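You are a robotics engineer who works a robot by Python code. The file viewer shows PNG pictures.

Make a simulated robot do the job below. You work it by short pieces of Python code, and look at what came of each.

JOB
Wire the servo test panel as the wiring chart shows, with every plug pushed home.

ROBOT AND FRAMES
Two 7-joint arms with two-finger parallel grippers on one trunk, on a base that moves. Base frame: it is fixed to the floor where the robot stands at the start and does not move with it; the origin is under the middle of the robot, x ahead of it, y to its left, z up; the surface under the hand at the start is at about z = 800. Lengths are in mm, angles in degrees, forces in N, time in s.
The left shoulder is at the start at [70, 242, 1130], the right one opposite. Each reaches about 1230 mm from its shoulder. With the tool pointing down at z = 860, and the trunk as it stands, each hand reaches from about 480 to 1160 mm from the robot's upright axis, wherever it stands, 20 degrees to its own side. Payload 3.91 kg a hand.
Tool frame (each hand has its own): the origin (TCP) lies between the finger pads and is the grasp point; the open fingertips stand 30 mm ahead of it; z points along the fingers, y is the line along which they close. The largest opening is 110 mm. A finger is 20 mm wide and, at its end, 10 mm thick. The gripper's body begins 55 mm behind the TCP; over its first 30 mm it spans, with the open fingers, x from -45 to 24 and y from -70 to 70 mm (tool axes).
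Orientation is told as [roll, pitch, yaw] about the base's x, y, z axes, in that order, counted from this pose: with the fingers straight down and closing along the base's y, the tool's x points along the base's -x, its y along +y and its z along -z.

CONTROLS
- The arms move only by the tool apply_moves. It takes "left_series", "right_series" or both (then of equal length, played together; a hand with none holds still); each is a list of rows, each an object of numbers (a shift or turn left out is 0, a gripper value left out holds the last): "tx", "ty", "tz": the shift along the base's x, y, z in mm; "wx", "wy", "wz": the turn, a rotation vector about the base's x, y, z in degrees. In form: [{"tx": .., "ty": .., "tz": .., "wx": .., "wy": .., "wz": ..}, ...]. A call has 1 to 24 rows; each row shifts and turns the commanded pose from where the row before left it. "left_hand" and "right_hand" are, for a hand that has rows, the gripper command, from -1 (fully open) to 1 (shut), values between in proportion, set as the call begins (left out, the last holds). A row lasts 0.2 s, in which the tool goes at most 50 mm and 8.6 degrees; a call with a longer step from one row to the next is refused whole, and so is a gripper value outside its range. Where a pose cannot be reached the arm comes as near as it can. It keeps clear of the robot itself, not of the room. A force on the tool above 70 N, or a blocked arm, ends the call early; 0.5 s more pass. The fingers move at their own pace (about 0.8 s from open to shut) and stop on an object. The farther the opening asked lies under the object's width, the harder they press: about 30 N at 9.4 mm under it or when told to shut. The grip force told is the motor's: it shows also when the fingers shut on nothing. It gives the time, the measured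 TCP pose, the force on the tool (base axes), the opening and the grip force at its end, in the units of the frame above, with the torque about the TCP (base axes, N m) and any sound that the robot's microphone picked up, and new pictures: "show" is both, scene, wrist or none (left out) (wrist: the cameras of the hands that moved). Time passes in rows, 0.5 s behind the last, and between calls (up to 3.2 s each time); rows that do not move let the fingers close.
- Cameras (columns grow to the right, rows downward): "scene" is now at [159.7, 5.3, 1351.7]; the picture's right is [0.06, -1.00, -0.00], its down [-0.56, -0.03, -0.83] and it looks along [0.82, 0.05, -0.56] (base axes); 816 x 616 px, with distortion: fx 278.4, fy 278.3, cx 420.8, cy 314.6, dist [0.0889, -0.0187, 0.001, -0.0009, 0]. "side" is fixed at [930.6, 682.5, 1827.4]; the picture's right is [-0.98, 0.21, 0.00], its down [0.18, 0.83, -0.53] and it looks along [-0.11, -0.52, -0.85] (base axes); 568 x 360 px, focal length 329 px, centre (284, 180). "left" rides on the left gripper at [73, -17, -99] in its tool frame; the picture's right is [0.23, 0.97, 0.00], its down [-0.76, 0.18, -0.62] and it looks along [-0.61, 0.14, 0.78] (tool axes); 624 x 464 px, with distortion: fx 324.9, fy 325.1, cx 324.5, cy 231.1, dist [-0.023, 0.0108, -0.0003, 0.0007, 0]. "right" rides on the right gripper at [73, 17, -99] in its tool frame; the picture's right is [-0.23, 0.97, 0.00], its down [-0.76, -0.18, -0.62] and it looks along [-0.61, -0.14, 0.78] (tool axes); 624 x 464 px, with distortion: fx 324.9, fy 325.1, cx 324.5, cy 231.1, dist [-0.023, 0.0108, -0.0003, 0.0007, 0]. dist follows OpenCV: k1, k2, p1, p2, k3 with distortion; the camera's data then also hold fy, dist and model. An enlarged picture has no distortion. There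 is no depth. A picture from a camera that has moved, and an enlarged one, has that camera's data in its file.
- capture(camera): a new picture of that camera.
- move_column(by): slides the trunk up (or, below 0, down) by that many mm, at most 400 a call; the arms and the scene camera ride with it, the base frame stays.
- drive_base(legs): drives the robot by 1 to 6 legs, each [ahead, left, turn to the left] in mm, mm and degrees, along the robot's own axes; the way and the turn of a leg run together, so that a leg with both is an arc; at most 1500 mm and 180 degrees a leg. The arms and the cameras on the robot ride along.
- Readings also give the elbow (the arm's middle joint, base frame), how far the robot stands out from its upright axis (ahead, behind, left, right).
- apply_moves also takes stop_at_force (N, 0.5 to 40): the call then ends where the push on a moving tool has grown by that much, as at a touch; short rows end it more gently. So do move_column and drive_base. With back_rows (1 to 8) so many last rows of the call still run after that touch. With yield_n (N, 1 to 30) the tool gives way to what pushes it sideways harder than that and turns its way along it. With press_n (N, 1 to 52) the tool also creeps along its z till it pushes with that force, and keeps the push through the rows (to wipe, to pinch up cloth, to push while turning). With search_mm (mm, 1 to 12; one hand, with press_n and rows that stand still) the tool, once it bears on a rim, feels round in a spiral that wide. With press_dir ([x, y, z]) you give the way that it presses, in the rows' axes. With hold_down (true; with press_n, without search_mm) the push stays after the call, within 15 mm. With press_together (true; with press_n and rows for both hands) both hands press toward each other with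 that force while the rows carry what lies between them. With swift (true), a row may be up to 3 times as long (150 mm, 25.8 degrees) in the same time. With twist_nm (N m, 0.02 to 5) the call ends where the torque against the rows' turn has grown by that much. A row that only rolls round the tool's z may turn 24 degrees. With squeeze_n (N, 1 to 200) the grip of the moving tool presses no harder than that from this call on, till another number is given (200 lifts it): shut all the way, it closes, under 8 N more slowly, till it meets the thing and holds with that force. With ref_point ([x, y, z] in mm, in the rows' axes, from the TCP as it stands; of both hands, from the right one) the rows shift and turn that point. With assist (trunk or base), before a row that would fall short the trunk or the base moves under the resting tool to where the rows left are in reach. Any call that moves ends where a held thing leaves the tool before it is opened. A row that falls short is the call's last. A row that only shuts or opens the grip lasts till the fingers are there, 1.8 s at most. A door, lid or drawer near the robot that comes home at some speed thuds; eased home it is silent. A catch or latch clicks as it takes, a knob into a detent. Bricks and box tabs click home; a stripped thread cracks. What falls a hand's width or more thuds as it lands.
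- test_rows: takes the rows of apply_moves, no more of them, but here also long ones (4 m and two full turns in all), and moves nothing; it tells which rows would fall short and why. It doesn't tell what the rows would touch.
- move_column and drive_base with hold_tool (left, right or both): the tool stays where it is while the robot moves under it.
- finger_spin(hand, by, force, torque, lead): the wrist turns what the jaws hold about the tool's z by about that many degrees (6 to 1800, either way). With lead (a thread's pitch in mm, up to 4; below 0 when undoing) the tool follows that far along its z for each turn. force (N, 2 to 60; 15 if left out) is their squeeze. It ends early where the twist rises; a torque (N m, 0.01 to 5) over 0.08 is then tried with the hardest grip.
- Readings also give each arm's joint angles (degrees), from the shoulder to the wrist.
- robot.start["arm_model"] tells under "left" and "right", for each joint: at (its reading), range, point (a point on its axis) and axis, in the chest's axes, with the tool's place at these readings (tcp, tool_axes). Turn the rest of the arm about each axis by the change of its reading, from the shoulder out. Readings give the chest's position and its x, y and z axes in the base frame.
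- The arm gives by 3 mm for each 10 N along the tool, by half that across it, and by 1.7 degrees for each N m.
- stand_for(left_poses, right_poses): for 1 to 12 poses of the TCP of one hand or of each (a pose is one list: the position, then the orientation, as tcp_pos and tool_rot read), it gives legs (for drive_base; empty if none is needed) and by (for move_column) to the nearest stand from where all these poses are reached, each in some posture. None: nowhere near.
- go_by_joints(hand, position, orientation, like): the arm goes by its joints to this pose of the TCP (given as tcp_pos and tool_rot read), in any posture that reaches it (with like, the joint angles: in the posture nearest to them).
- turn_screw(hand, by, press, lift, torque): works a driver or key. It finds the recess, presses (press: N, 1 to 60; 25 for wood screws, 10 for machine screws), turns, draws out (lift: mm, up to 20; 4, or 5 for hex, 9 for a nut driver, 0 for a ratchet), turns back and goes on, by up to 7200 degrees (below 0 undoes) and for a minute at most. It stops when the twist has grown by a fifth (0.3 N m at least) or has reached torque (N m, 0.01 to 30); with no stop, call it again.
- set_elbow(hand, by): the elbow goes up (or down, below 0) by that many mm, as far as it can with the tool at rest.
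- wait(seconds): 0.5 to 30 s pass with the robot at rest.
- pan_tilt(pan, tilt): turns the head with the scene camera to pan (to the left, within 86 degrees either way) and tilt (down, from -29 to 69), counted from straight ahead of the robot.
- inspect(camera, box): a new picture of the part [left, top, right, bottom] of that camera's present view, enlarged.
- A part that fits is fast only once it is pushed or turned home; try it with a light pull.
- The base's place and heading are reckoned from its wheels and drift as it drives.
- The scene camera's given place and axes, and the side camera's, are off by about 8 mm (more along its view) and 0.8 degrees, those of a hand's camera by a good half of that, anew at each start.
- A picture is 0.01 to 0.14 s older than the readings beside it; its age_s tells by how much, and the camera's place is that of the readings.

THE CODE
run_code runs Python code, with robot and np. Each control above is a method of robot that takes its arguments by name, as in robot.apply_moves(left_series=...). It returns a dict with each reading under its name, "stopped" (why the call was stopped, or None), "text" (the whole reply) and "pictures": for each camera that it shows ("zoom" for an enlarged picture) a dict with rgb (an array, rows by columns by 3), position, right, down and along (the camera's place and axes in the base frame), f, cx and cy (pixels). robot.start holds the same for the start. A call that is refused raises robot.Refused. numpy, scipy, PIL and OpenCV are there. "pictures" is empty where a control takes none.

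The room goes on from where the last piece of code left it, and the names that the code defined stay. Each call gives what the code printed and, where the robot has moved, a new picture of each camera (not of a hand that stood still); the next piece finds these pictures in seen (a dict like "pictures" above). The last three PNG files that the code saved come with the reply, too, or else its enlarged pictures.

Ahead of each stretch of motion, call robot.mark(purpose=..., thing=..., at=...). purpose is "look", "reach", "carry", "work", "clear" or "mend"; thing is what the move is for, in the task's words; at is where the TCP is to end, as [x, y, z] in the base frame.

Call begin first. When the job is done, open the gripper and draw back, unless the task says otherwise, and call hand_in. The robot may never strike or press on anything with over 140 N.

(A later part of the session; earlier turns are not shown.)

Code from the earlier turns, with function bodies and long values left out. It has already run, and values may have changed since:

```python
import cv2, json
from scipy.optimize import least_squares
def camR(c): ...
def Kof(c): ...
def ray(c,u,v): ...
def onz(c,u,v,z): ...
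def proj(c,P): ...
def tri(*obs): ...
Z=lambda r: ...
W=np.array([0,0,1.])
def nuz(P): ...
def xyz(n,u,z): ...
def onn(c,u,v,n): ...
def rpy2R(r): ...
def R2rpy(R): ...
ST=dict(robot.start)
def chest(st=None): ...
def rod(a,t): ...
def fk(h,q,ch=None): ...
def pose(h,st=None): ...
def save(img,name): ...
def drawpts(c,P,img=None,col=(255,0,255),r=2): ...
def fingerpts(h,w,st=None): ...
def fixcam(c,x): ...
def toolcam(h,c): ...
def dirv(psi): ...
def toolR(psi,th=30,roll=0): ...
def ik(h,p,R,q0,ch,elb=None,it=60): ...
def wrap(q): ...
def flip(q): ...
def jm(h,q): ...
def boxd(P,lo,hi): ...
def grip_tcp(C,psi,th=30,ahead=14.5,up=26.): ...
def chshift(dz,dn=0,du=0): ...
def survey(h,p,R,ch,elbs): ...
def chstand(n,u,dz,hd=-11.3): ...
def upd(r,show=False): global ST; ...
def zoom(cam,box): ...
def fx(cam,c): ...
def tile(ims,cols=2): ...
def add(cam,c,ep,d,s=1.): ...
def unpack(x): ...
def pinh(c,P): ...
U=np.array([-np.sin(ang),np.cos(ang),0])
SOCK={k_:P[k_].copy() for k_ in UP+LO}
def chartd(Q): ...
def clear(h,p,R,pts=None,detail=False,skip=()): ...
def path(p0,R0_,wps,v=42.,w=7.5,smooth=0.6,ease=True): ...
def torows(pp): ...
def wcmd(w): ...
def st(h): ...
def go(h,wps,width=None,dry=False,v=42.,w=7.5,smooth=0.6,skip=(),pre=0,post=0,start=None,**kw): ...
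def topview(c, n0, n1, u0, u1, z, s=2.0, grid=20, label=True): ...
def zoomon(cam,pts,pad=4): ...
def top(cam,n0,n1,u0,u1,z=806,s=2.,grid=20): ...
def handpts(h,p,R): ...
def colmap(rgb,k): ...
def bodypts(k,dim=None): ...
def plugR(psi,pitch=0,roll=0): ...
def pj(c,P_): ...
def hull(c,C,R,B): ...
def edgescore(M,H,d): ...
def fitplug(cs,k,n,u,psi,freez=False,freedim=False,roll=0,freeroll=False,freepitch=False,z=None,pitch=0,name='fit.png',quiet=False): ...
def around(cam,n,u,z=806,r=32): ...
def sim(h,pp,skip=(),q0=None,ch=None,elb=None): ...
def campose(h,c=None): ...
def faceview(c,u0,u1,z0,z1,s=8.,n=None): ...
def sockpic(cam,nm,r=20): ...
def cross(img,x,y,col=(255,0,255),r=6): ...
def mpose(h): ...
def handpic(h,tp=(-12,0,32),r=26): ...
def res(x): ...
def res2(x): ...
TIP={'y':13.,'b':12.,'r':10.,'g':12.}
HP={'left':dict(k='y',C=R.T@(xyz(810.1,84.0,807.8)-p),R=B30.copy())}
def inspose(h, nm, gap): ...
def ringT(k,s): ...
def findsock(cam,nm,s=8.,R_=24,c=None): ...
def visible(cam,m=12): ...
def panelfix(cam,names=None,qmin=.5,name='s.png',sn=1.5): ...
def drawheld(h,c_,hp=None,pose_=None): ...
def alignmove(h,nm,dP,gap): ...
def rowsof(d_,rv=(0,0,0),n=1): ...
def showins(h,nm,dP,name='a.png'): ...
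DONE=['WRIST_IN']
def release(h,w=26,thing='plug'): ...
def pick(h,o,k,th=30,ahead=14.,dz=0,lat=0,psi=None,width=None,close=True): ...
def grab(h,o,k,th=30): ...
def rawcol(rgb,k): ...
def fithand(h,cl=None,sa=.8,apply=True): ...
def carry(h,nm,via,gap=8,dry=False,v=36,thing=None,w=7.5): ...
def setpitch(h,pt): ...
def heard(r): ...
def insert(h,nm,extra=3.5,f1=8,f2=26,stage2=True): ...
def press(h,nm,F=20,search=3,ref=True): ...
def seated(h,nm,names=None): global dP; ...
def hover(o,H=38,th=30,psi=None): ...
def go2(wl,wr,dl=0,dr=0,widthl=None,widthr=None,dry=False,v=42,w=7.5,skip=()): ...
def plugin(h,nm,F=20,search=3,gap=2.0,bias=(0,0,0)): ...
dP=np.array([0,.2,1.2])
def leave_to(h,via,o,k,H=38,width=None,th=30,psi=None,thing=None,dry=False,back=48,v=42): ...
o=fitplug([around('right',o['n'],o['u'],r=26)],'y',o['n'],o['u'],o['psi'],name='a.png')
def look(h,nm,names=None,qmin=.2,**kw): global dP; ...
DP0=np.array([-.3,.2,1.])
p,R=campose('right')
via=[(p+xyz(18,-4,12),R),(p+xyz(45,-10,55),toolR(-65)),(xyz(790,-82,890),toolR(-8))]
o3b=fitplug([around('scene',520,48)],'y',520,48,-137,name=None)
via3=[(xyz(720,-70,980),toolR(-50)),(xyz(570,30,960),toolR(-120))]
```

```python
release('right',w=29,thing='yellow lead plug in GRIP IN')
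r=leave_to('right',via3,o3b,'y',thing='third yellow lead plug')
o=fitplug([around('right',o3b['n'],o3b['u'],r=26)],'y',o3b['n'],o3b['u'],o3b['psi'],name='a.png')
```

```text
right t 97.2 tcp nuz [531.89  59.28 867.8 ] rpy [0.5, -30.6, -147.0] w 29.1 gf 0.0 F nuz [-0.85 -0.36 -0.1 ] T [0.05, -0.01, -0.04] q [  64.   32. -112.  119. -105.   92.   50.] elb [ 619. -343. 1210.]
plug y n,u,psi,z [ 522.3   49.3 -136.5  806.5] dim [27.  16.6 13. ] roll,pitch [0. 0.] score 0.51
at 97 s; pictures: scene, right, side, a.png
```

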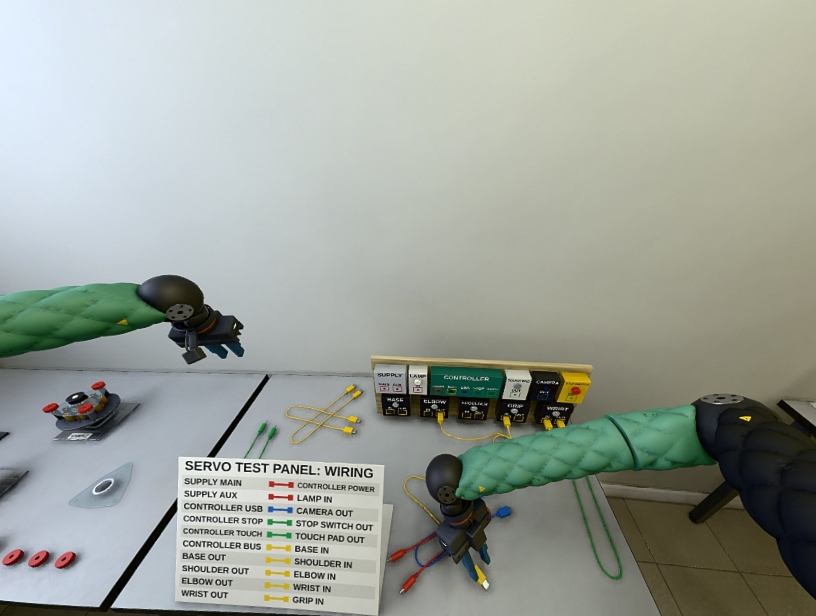

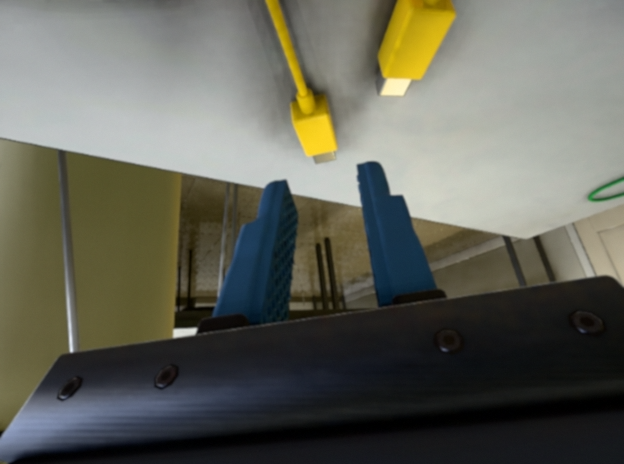

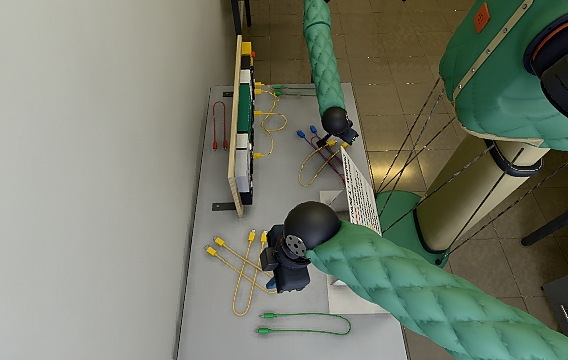

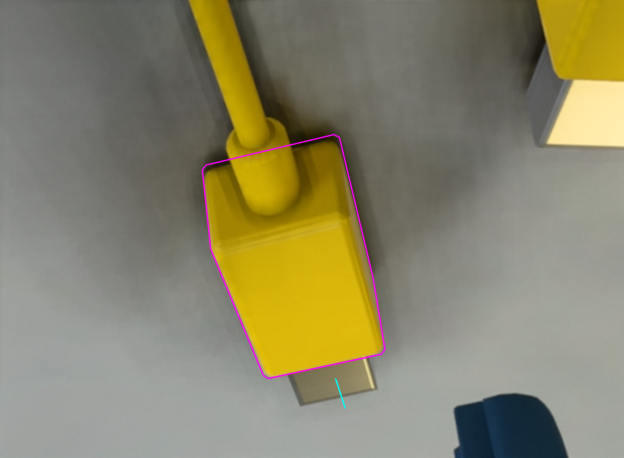

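```python
pick('right',o,'y',ahead=15.)
p,R=campose('right')
via=[(p+xyz(8,0,70),toolR(-130)),(xyz(650,-5,945),toolR(-75)),(xyz(770,0,915),toolR(-15))]
_=carry('right','SH_OUT',via,dry=True)
if 14<ST['right_width']<18:
    r=carry('right','SH_OUT',via)
    d_,rv=look('right','SH_OUT')
```

```text
right t 98.2 tcp nuz [534.11  59.39 833.  ] rpy [0.0, -30.0, -147.3] w 29.1 gf 0.1 F nuz [-0.2  -0.04 -0.5 ] T [-0.03, -0.01, 0.05] q [  62.   32. -113.  115. -107.   89.   48.] elb [ 613. -340. 1194.]
right t 98.8 tcp nuz [533.88  60.57 833.7 ] rpy [0.0, -30.0, -147.3] w 16.1 gf 29.9 F nuz [0.79 0.66 0.2 ] T [0.0, 0.02, 0.02] q [  62.   32. -113.  115. -107.   90.   48.] elb [ 613. -340. 1194.]
in hand (ahead, side, up) [ 15.92   0.   -26.54]
22 rows {'q': [92.0, 30.0, -140.0, 111.0, -150.0, 51.0, -64.0], 'elbow': [677.0, -336.0, 1421.0], 'clear': {'chart': (61, 'fore', 2), 'panel': (37, 'hand', 21)}, 'jm': (7, 3, 21), 'err': 0.0} | every row is in reach
right t 103.7 tcp nuz [829.88   5.71 886.  ] rpy [0.0, -30.1, -11.0] w 16.1 gf 29.4 F nuz [ 0.28 -0.96  0.3 ] T [-0.02, 0.02, -0.03] q [  82.   38. -125.  111. -150.   57.  -77.] elb [ 635. -392. 1352.]
held fit ahead,side,up,pitch [ 16.28   0.24 -26.47  -1.3 ] score 0.26 (at grip [ 15.92   0.   -26.54] )
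   SH_IN q 0.68 [-1.18  1.51]
   SH_OUT q 0.30 [-0.63  1.37]
   GRIP_OUT q 0.64 [0.62 1.57]
panel shift [ 0.97 -0.79  0.97]
align by [ 5.52 -0.33 -1.71] [ 0.04 -1.29  0.17]
at 104 s; pictures: scene, right, side, s.png, a.png
```

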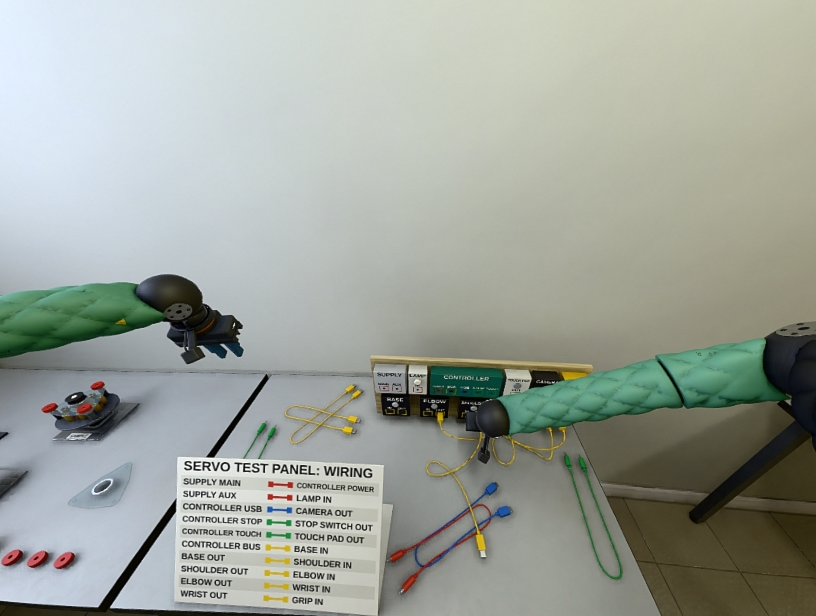

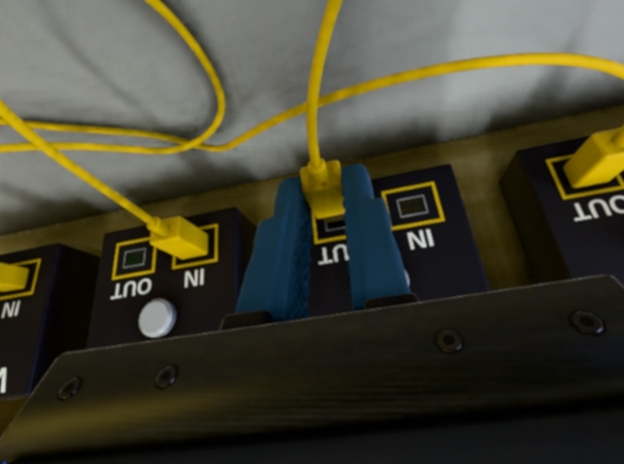

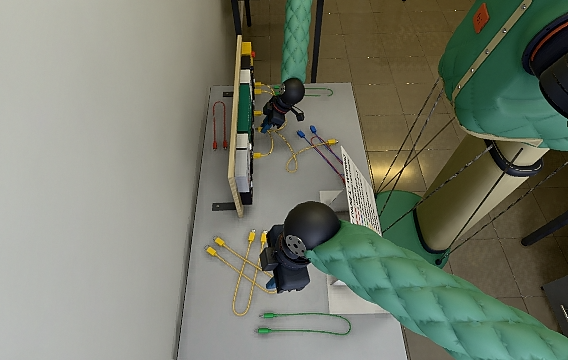

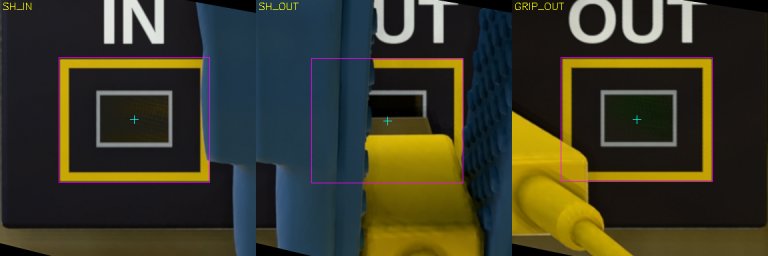

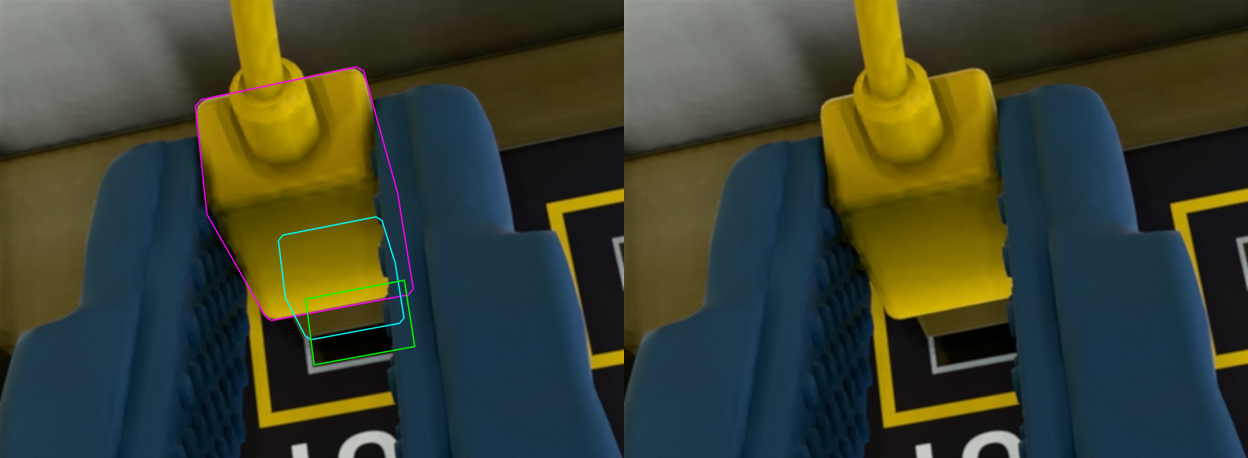

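```python
r=plugin('right','SH_OUT')
seated('right','SH_OUT',['SH_IN','GRIP_OUT'])
save(top('scene',500,860,-80,240,806,3),'b.png')
save(zoomon('side',[xyz(575+a_,42+b_,806) for a_ in(-45,45) for b_ in(-40,40)])['rgb'],'a.png')
```

```text
align by [ 5.52 -0.33 -1.71] [ 0.04 -1.29  0.17]
STOPPED stopped in row 3 (right hand): it sank and bears again, or is held from two sides; the commanded pose is now the measured one
right t 108.3 tcp nuz [848.91   6.22 885.8 ] rpy [-0.1, -30.0, -10.5] w 16.1 gf 29.8 F nuz [-2.64 -1.11  2.6 ] T [-0.06, 0.07, -0.03] q [  82.   37. -125.  109. -149.   56.  -79.] elb [ 640. -387. 1353.]
heard snap went [ 9.1  -0.23  1.1 ] dt 3.8
body front rel. socket [-3.79  2.59  0.3 ]
   SH_IN q 0.86 [1.23 0.34]
   GRIP_OUT q 0.64 [1.62 0.45]
panel shift nuz [0.31 1.29 0.24] res 0.04413519840326785
held fit ahead,side,up,pitch [ 16.25   0.27 -26.29  -0.21] score 0.30 (at grip [ 15.92   0.   -26.54] )
seated: body front rel. socket [-3.15  0.56  1.47] axis [ 1.  0. -0.]
at 108 s; pictures: scene, right, side, b.png, a.png
```

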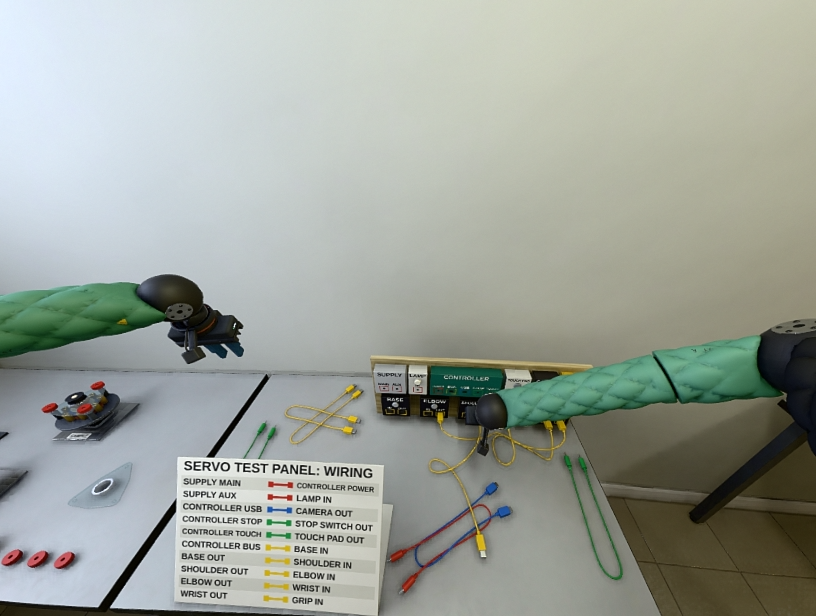

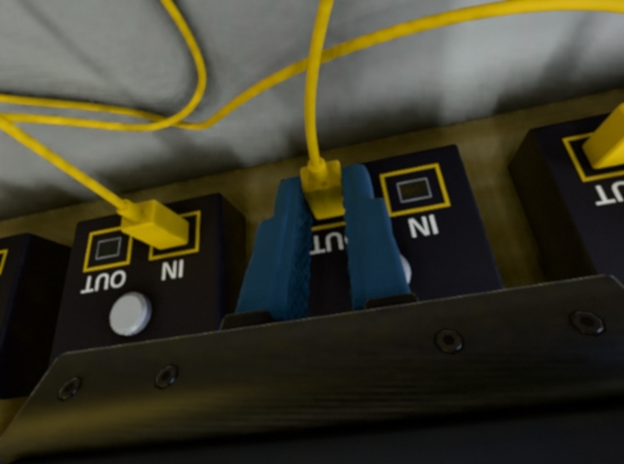

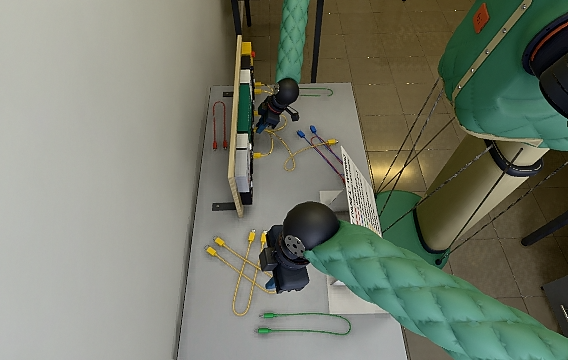

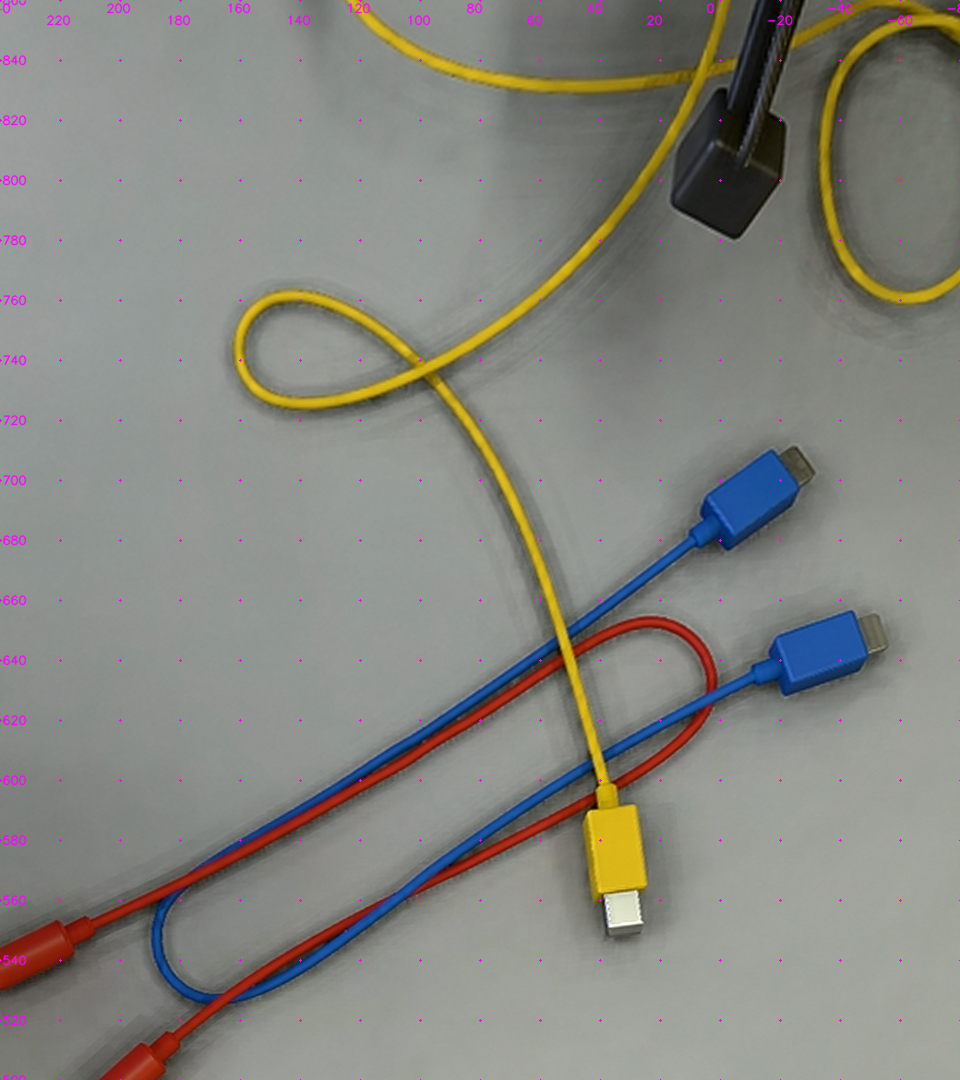

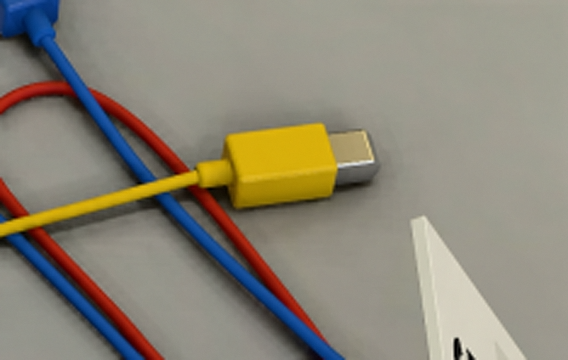

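```python
o3a=fitplug([around('scene',575,35,r=40)],'y',575,35,-175,name=None)
via3=[(xyz(730,10,980),toolR(-50)),(xyz(610,30,960),toolR(-150))]
_=leave_to('right',via3,o3a,'y',dry=True)
release('right',w=24,thing='yellow lead plug in SHOULDER OUT')
r=leave_to('right',via3,o3a,'y',thing='third yellow lead second plug',H=32)
cl=around('right',o3a['n'],o3a['u'],r=34)
o=fitplug([cl],'y',o3a['n'],o3a['u'],o3a['psi'],name='a.png')
save(topview(cl,550,620,-5,75,802,8,10),'b.png')
```

```text
plug y n,u,psi,z [ 575.2   35.2 -172.1  806.5] dim [27.  16.6 13. ] roll,pitch [0. 0.] score 0.54
26 rows {'q': [50.0, 42.0, -90.0, 115.0, -101.0, 91.0, 66.0], 'elbow': [526.0, -415.0, 1158.0], 'clear': {'panel': (27, 'hand', 0)}, 'jm': (6, 6, 16), 'err': 0.0} | every row is in reach
right t 115.1 tcp nuz [590.08  36.52 862.7 ] rpy [0.5, -30.6, 177.0] w 23.7 gf 0.0 F nuz [-0.54  0.71 -0.2 ] T [-0.01, -0.01, 0.01] q [  58.   40. -100.  113.  -97.   85.   66.] elb [ 563. -412. 1197.]
plug y n,u,psi,z [ 577.6   35.9 -172.8  806.5] dim [27.  16.6 13. ] roll,pitch [0. 0.] score 0.53
at 115 s; pictures: scene, right, side, a.png, b.png
```

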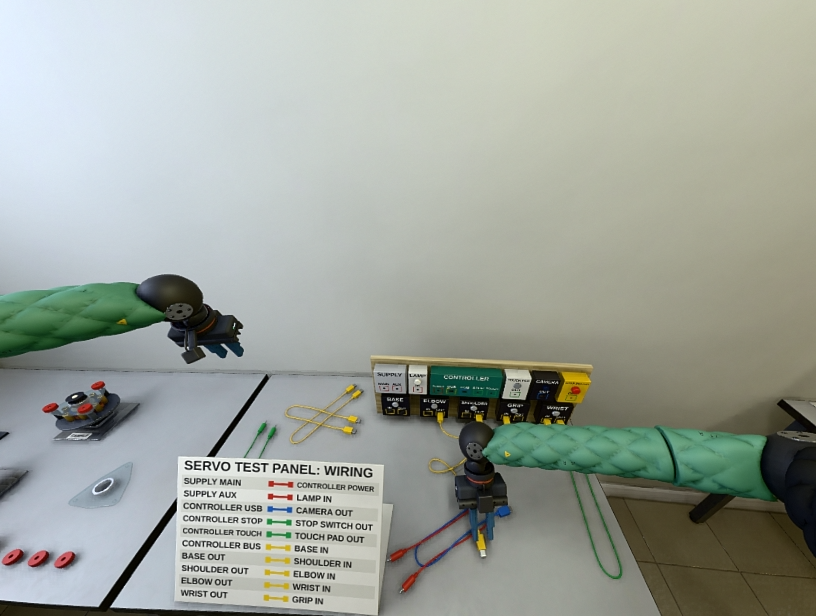

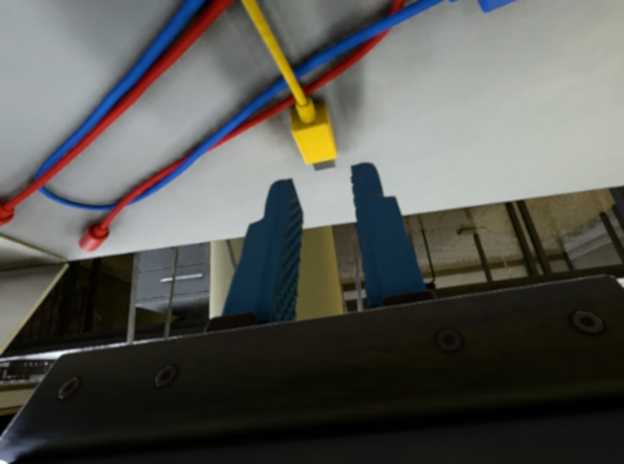

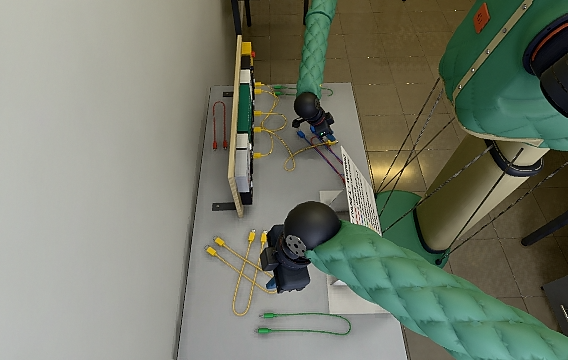

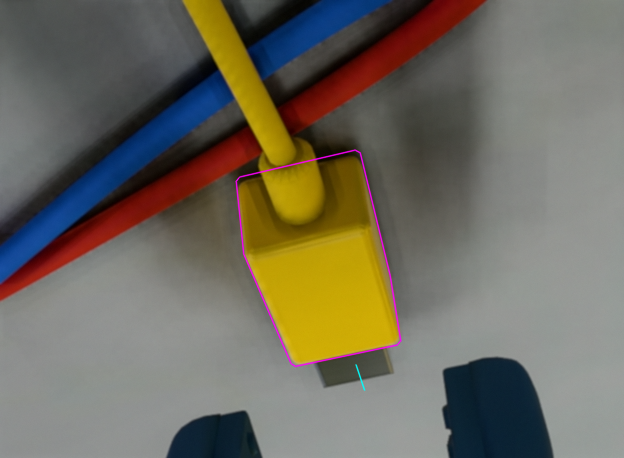

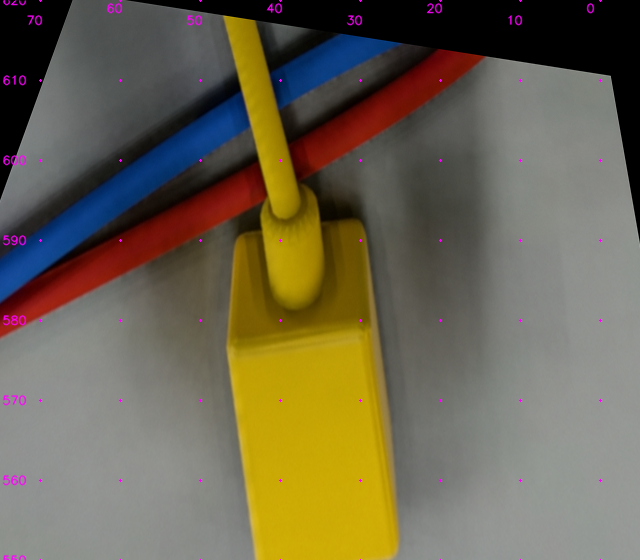

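```python
pick('right',o,'y',ahead=14.5)
p,R=campose('right')
via=[(p+xyz(5,0,70),toolR(-168)),(xyz(660,50,975),toolR(-95)),(xyz(745,130,950),toolR(-25)),(xyz(785,168,905),toolR(-3))]
_=carry('right','ELBOW_IN',via,dry=True)
if 14<ST['right_width']<18:
    r=carry('right','ELBOW_IN',via)
    d_,rv=look('right','ELBOW_IN')
```

```text
right t 116.2 tcp nuz [591.79  38.27 833.2 ] rpy [0.0, -30.2, 176.7] w 23.7 gf 0.0 F nuz [ 0.14  0.33 -0.3 ] T [0.0, -0.01, -0.01] q [  56.   40. -100.  110.  -99.   83.   65.] elb [ 556. -406. 1181.]
right t 117.0 tcp nuz [591.41  37.59 833.9 ] rpy [0.1, -29.9, 176.4] w 15.7 gf 29.8 F nuz [ 0.85  0.87 -0.5 ] T [-0.02, 0.01, 0.02] q [  56.   40. -100.  110.  -99.   82.   65.] elb [ 559. -403. 1182.]
in hand (ahead, side, up) [ 14.23   0.   -27.3 ]
27 rows {'q': [85.0, 18.0, -128.0, 105.0, -143.0, 61.0, -67.0], 'elbow': [716.0, -226.0, 1365.0], 'clear': {'chart': (47, 'fore', 22), 'panel': (36, 'hand', 26)}, 'jm': (12, 6, 10), 'err': 0.0} | every row is in reach
right t 123.4 tcp nuz [829.35 171.76 886.6 ] rpy [0.1, -29.9, -10.8] w 15.7 gf 29.8 F nuz [-0.23  0.16 -0.6 ] T [-0.01, 0.02, 0.01] q [  87.   17. -130.  105. -142.   59.  -64.] elb [ 722. -216. 1381.]
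held fit ahead,side,up,pitch [ 14.61   0.31 -26.59  -1.23] score 0.31 (at grip [ 14.23   0.   -27.3 ] )
   BASE_IN q 0.85 [-0.68  0.48]
   BASE_OUT q 0.84 [-0.55  0.59]
   ELBOW_IN q 0.29 [-0.04  0.72]
   SH_IN q 0.79 [0.53 1.14]
panel shift [ 0.55 -0.15  0.46]
align by [ 6.5  -0.88 -1.15] [ 0.08 -1.63 -0.  ]
at 123 s; pictures: scene, right, side, s.png, a.png
```

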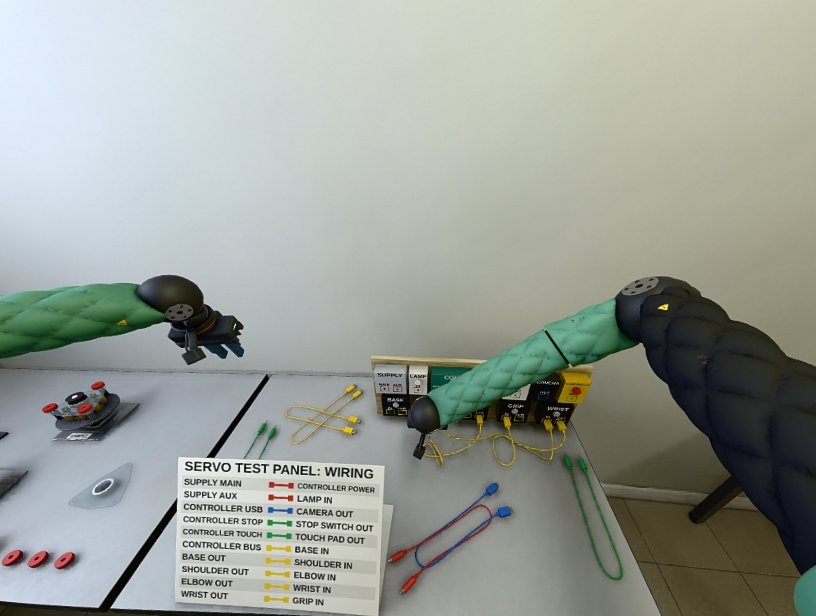

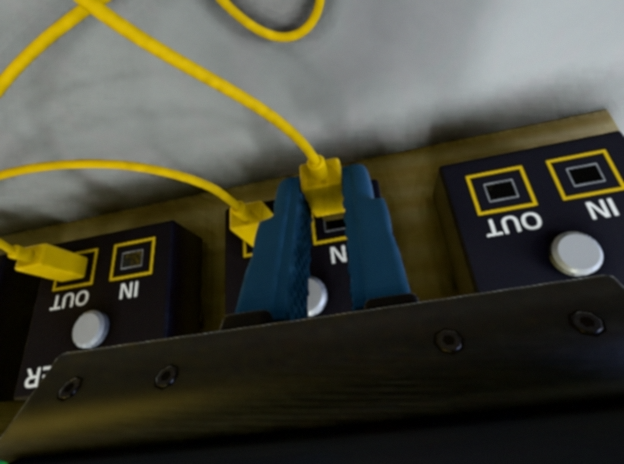

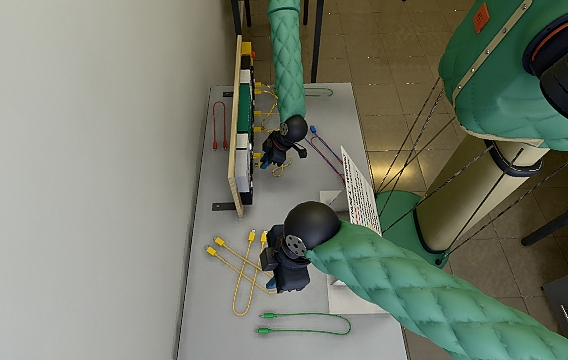

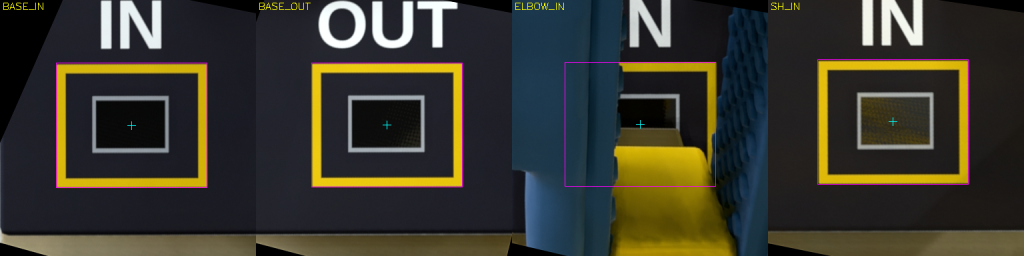

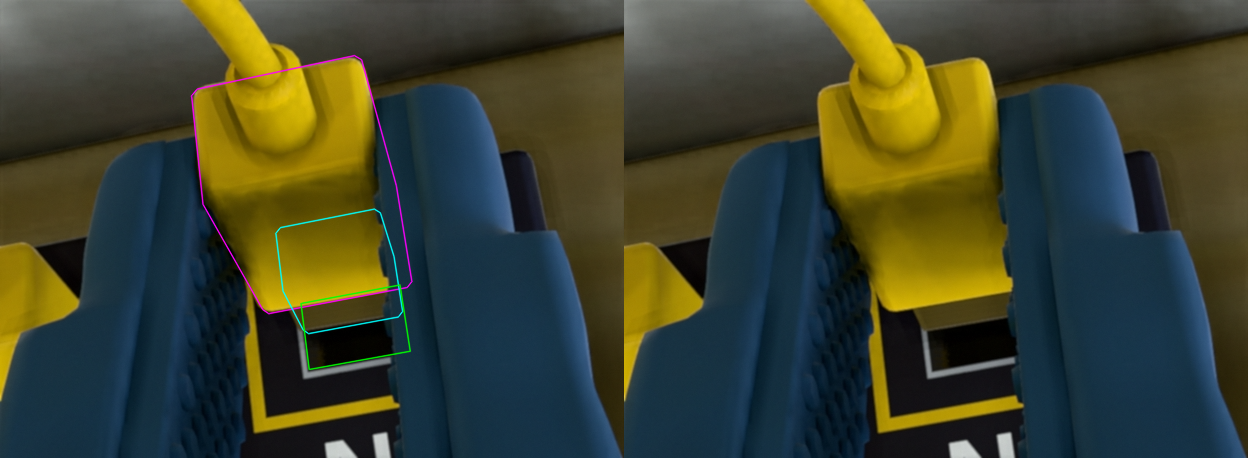

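```python
r=plugin('right','ELBOW_IN')
seated('right','ELBOW_IN',['BASE_IN','BASE_OUT','SH_IN'])
save(top('scene',740,1060,330,760,806,3),'b.png')
```

```text
align by [ 6.5  -0.88 -1.15] [ 0.08 -1.63 -0.  ]
STOPPED stopped in row 3 (right hand): it sank and bears again, or is held from two sides; the commanded pose is now the measured one
right t 128.9 tcp nuz [850.02 171.67 888.  ] rpy [-0.2, -30.4, -10.5] w 15.7 gf 30.5 F nuz [-3.14 -0.08  1.5 ] T [-0.02, 0.1, -0.03] q [  87.   17. -130.  103. -142.   58.  -66.] elb [ 723. -215. 1378.]
heard snap went [ 6.76 -0.26  0.9 ] dt 4.6
body front rel. socket [-2.4   0.16  0.46]
   BASE_IN q 0.82 [-1.18 -0.26]
   BASE_OUT q 0.83 [-0.97 -0.19]
   SH_IN q 0.78 [0.09 0.19]
panel shift nuz [ 0.66 -0.69 -0.43] res 0.2196796064692137
held fit ahead,side,up,pitch [ 14.58   0.29 -26.59  -1.33] score 0.34 (at grip [ 14.23   0.   -27.3 ] )
seated: body front rel. socket [-2.54  0.68  1.32] axis [ 1.    0.   -0.02]
at 129 s; pictures: scene, right, side, b.png
```

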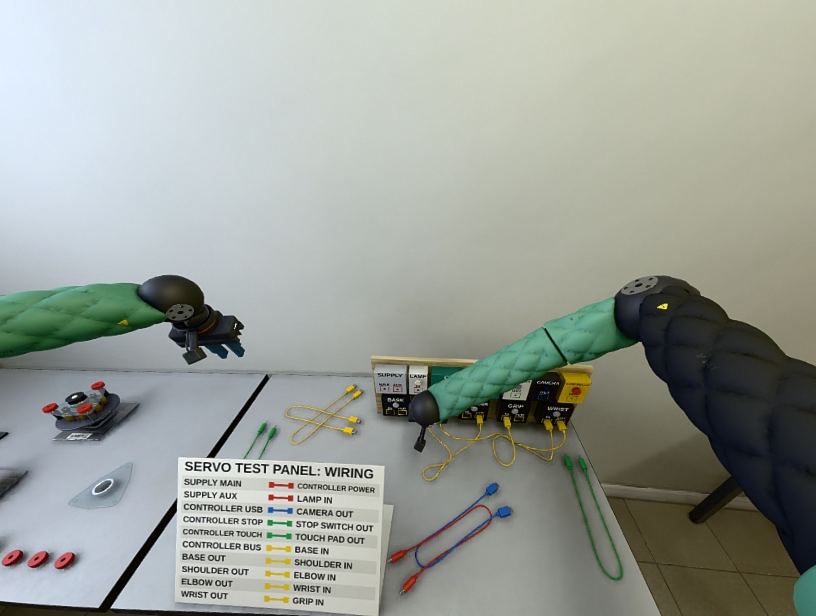

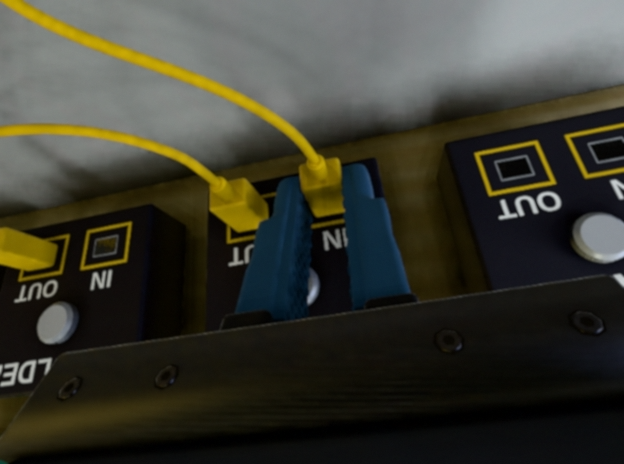

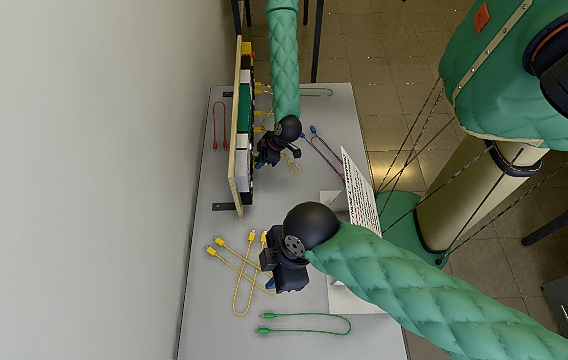

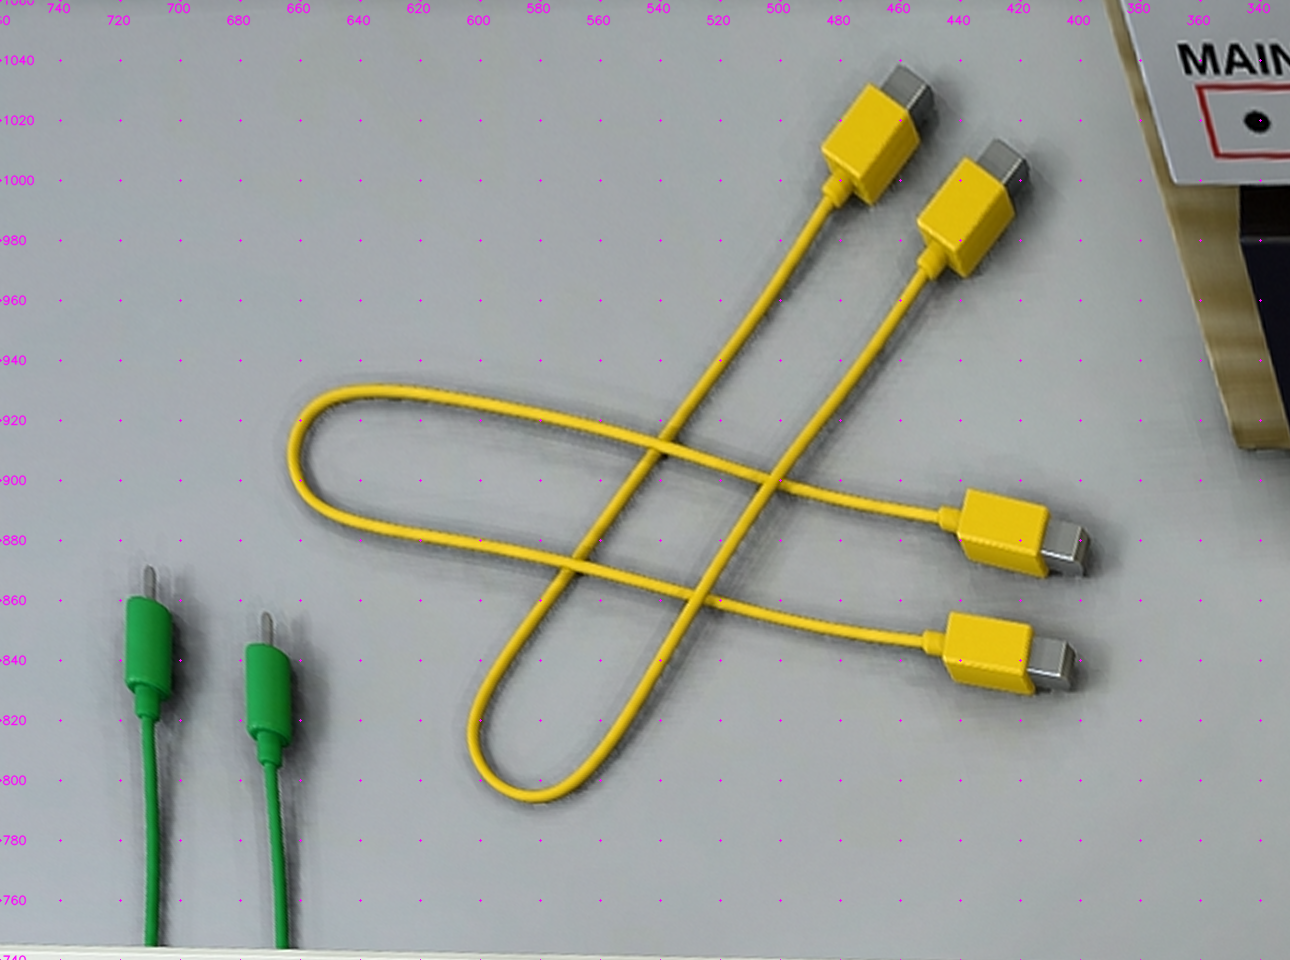

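```python
save(tile([zoomon('scene',[xyz(885+a_,535+b_,803) for a_ in(-40,40) for b_ in(-50,50)])['rgb'],zoomon('scene',[xyz(550+a_,140+b_,803) for a_ in(-40,40) for b_ in(-60,60)])['rgb']]),'a.png')
for du in (150,220):
  ch=(chest()[0]+U*du,chest()[1]);print('du',du)
  for nm,h,n1,u1,z1,ps in (('y4a','right',987,437,806,-37),('y4b','right',1012,470,806,-37),('y5a','right',881,425,806,-102),('y5b','right',840,431,806,-100),('SHIN','right',866,45,857,0),('BIN','right',866,295,857,0),('g2b','left',843,711,806,0),('g2a','left',828,671,806,0),('TOUCH','left',866,-19,967,0),('PAD','left',866,-90,967,0)):
    print(nm,[(int(o_[0]),o_[1][4:].tolist(),o_[2],o_[4]) for o_ in survey(h,grip_tcp(xyz(n1,u1,z1),ps),toolR(ps),ch,np.array([1240,1300,1350]))])
```

```text
tile cell 816 612
du 150
y4a [(1240, [-130.0, 75.0, -61.0], 23, (0, 'panel', 'fore')), (1300, [-118.0, 67.0, -56.0], 19, (14, 'panel', 'fore')), (1350, [-107.0, 59.0, -52.0], 9, (32, 'panel', 'fore'))]
y4b [(1240, [-127.0, 72.0, -65.0], 18, (14, 'panel', 'fore')), (1300, [-112.0, 64.0, -60.0], 14, (36, 'panel', 'fore')), (1350, [-97.0, 55.0, -57.0], 3, (58, 'panel', 'fore'))]
y5a [(1240, [-102.0, 92.0, -7.0], 20, (17, 'panel', 'fore')), (1300, [-88.0, 83.0, -7.0], 16, (35, 'panel', 'fore')), (1350, [-73.0, 74.0, -8.0], 6, (55, 'panel', 'fore'))]
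y5b [(1240, [-103.0, 93.0, -4.0], 21, (37, 'panel', 'fore')), (1300, [-91.0, 84.0, -2.0], 17, (50, 'panel', 'fore')), (1350, [-78.0, 75.0, -3.0], 10, (58, 'table', 'cam'))]
SHIN [(1240, [-150.0, 58.0, -106.0], 14, (16, 'panel', 'hand')), (1300, [-150.0, 54.0, -97.0], 14, (16, 'panel', 'hand')), (1350, [-150.0, 50.0, -88.0], 14, (16, 'panel', 'hand'))]
BIN [(1240, [-149.0, 69.0, -86.0], 15, (16, 'panel', 'hand')), (1300, [-146.0, 64.0, -78.0], 18, (16, 'panel', 'hand')), (1350, [-144.0, 60.0, -71.0], 20, (16, 'panel', 'hand'))]
g2b [(1240, [-151.0, 48.0, -113.0], 13, (52, 'chart', 'fore')), (1300, [-153.0, 43.0, -101.0], 11, (55, 'chart', 'fore')), (1350, [-156.0, 40.0, -90.0], 8, (57, 'chart', 'fore'))]
g2a [(1240, [-154.0, 51.0, -107.0], 10, (21, 'chart', 'fore')), (1300, [-156.0, 47.0, -95.0], 8, (24, 'chart', 'fore')), (1350, [-158.0, 43.0, -84.0], 6, (27, 'chart', 'fore'))]
TOUCH [(1240, [-140.0, 84.0, -87.0], 19, (23, 'panel', 'hand')), (1300, [-132.0, 78.0, -81.0], 17, (23, 'panel', 'hand')), (1350, [-126.0, 73.0, -77.0], 15, (23, 'panel', 'hand'))]
PAD [(1240, [-140.0, 83.0, -89.0], 11, (23, 'panel', 'hand')), (1300, [-130.0, 77.0, -83.0], 9, (23, 'panel', 'hand')), (1350, [-123.0, 71.0, -79.0], 7, (23, 'panel', 'hand'))]
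du 220
y4a [(1240, [-133.0, 75.0, -62.0], 31, (0, 'panel', 'fore')), (1300, [-123.0, 68.0, -56.0], 24, (13, 'panel', 'fore')), (1350, [-114.0, 60.0, -51.0], 12, (30, 'panel', 'fore'))]
y4b [(1240, [-130.0, 73.0, -64.0], 26, (13, 'panel', 'fore')), (1300, [-118.0, 65.0, -59.0], 22, (33, 'panel', 'fore')), (1350, [-107.0, 57.0, -55.0], 9, (52, 'panel', 'fore'))]
y5a [(1240, [-106.0, 92.0, -7.0], 23, (16, 'panel', 'fore')), (1300, [-93.0, 84.0, -6.0], 23, (33, 'panel', 'fore')), (1350, [-81.0, 75.0, -6.0], 11, (52, 'panel', 'fore'))]
y5b [(1240, [-106.0, 93.0, -3.0], 22, (37, 'panel', 'fore')), (1300, [-95.0, 84.0, -2.0], 23, (49, 'panel', 'fore')), (1350, [-85.0, 76.0, -2.0], 13, (58, 'table', 'cam'))]
SHIN [(1240, [-148.0, 55.0, -114.0], 16, (16, 'panel', 'hand')), (1300, [-148.0, 50.0, -104.0], 16, (16, 'panel', 'hand')), (1350, [-149.0, 46.0, -95.0], 15, (16, 'panel', 'hand'))]
BIN [(1240, [-150.0, 67.0, -91.0], 14, (16, 'panel', 'hand')), (1300, [-148.0, 62.0, -82.0], 16, (16, 'panel', 'hand')), (1350, [-147.0, 58.0, -75.0], 17, (16, 'panel', 'hand'))]
g2b [(1240, [-154.0, 52.0, -104.0], 10, (58, 'table', 'cam')), (1300, [-155.0, 48.0, -93.0], 9, (58, 'table', 'cam')), (1350, [-157.0, 44.0, -82.0], 7, (58, 'table', 'cam'))]
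g2a [(1240, [-156.0, 55.0, -99.0], 8, (31, 'chart', 'fore')), (1300, [-157.0, 51.0, -88.0], 7, (33, 'chart', 'fore')), (1350, [-158.0, 48.0, -77.0], 6, (36, 'chart', 'fore'))]
TOUCH [(1240, [-140.0, 83.0, -89.0], 11, (23, 'panel', 'hand')), (1300, [-130.0, 77.0, -83.0], 9, (23, 'panel', 'hand')), (1350, [-123.0, 71.0, -79.0], 7, (23, 'panel', 'hand'))]
PAD [(1240, [-140.0, 81.0, -92.0], 2, (23, 'panel', 'hand')), (1300, [-128.0, 75.0, -86.0], 1, (23, 'panel', 'hand')), (1350, [-118.0, 69.0, -82.0], -1, (23, 'panel', 'hand'))]
at 129 s; pictures: a.png
```

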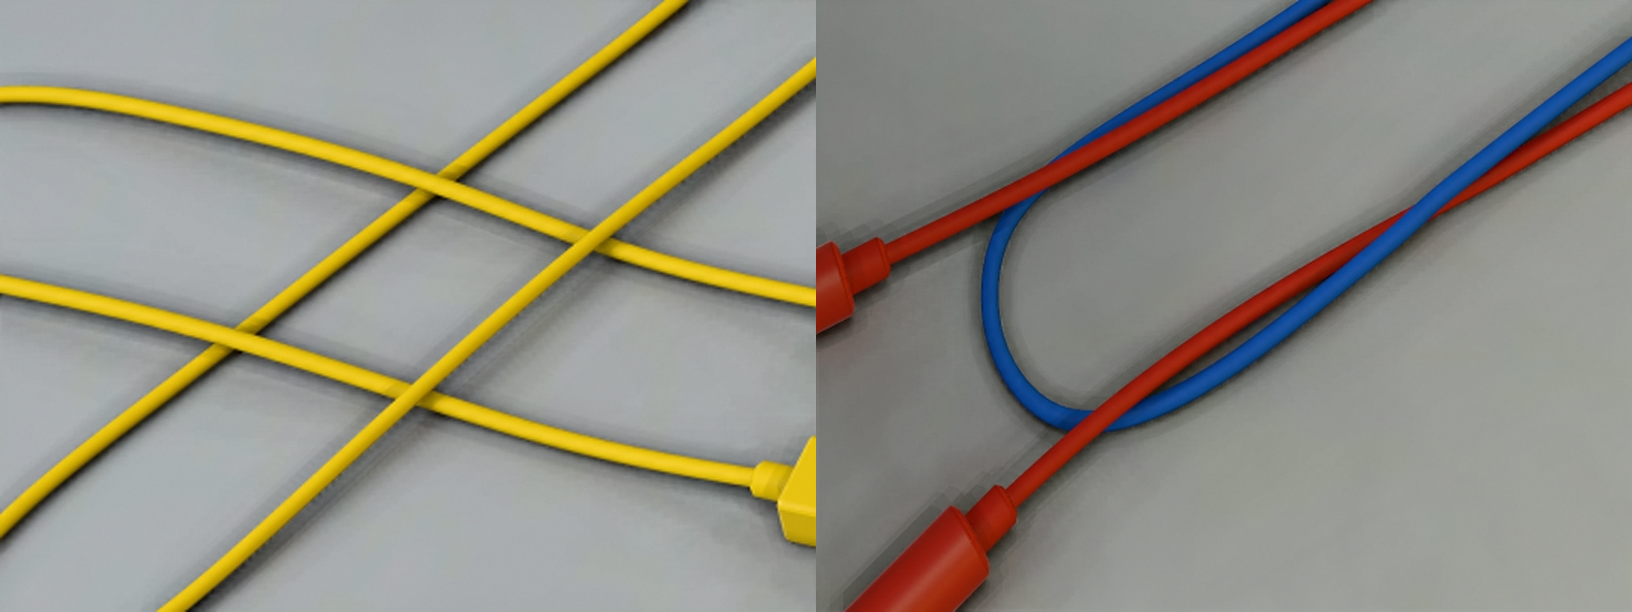

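```python
dS0=panelfix('scene',['MAIN','AUX','LAMP','PAD','CAM','SW','BASE_IN','GRIP_OUT'],sn=1,name=None)
release('right',w=29,thing='yellow lead plug in ELBOW IN')
p,R=campose('right');r=go('right',[(p-70*R[:,2],R)],start=(p,R))
robot.mark(purpose='reach',thing='fourth yellow lead plug',at=xyz(843,445,832).tolist())
r=upd(robot.drive_base(legs=[[0,160,0]]),True)
dS1=panelfix('scene',['MAIN','AUX','LAMP','POWER','BUS','USB','STOP','TOUCH','PAD','CAM','SW','GRIP_OUT'],sn=3)
dP=panelfix('right',[k_ for k_ in visible('right') if k_ not in DONE],sn=3,name='a.png')
```

```text
MAIN q 0.90 [-0.13 -0.14]
   AUX q 0.89 [-0.22 -0.1 ]
   LAMP q 0.72 [-0.33 -0.07]
   PAD q 0.83 [-0.01  0.13]
   CAM q 0.87 [-0.07  0.18]
   SW q 1.04 [0.24 0.24]
   BASE_IN q 0.86 [-0.02 -0.18]
   GRIP_OUT q 0.79 [-0.12  0.08]
panel shift nuz [ 0.19 -0.15 -0.21] res 0.17935050546395814
right t 131.2 tcp nuz [815.4  171.28 947.9 ] rpy [-0.2, -30.1, -10.5] w 29.1 gf 0.1 F nuz [-0.12  0.08 -0.4 ] T [-0.01, 0.01, -0.02] q [  91.   19. -129.  111. -140.   63.  -65.] elb [ 721. -230. 1418.]
t: 133.1
left_tcp_pos: [941.7, 654.0, 1188.1]
left_tool_rot: [-0.1, -20.2, -0.4]
left_ft_force: [-0.3, -0.4, 0.0]
left_ft_torque: [0.02, 0.02, -0.01]
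left_width: 25.7
left_finger_force: 0.1
left_joint angles: [110.2, 80.9, -119.1, 121.0, -109.0, 67.7, -125.1]
left_elbow: [523.0, 1010.9, 1455.0]
right_tcp_pos: [863.9, 171.6, 946.9]
right_tool_rot: [0.1, -30.2, -10.6]
right_ft_force: [-0.4, -0.6, -0.7]
right_ft_torque: [-0.01, -0.02, 0.0]
right_width: 29.1
right_finger_force: 0.0
right_joint angles: [90.9, 18.9, -128.8, 111.2, -140.0, 62.7, -64.8]
right_elbow: [695.3, -206.6, 1416.0]
trunk travel left (down, up): [-878.0, 62.0]
robot x, y, heading: [191.0, 290.6, -11.2]
stands out: [707.0, 270.0, 861.0, 477.0]
chest position: [203.7, 292.1, 1433.8]
chest axes: [[0.981, -0.1939, -0.0085], [0.1939, 0.981, -0.0018], [0.0086, 0.0001, 1.0]]
head pan, tilt: [3.6, 33.7]
   MAIN q 0.01 [ 6.07 -4.23]
   POWER q 0.36 [-0.05  1.42]
   BUS q 1.05 [-0.17  1.36]
   USB q 1.05 [-0.17  1.35]
   STOP q 0.62 [-0.13  1.33]
   TOUCH q 0.60 [-0.07  1.32]
   PAD q 0.81 [0.27 1.31]
   CAM q 0.86 [0.35 1.27]
   SW q 1.04 [0.79 1.27]
   GRIP_OUT q 0.68 [0.32 1.45]
panel shift nuz [ 1.57 -0.89 -0.53] res 0.10616198321685033
   BASE_IN q 0.73 [2.05 2.18]
   BASE_OUT q 0.72 [2.79 2.22]
panel shift nuz [2.75 1.35 0.1 ] res 0.04406976430118448
at 133 s; pictures: scene, right, left, side, a.png
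```

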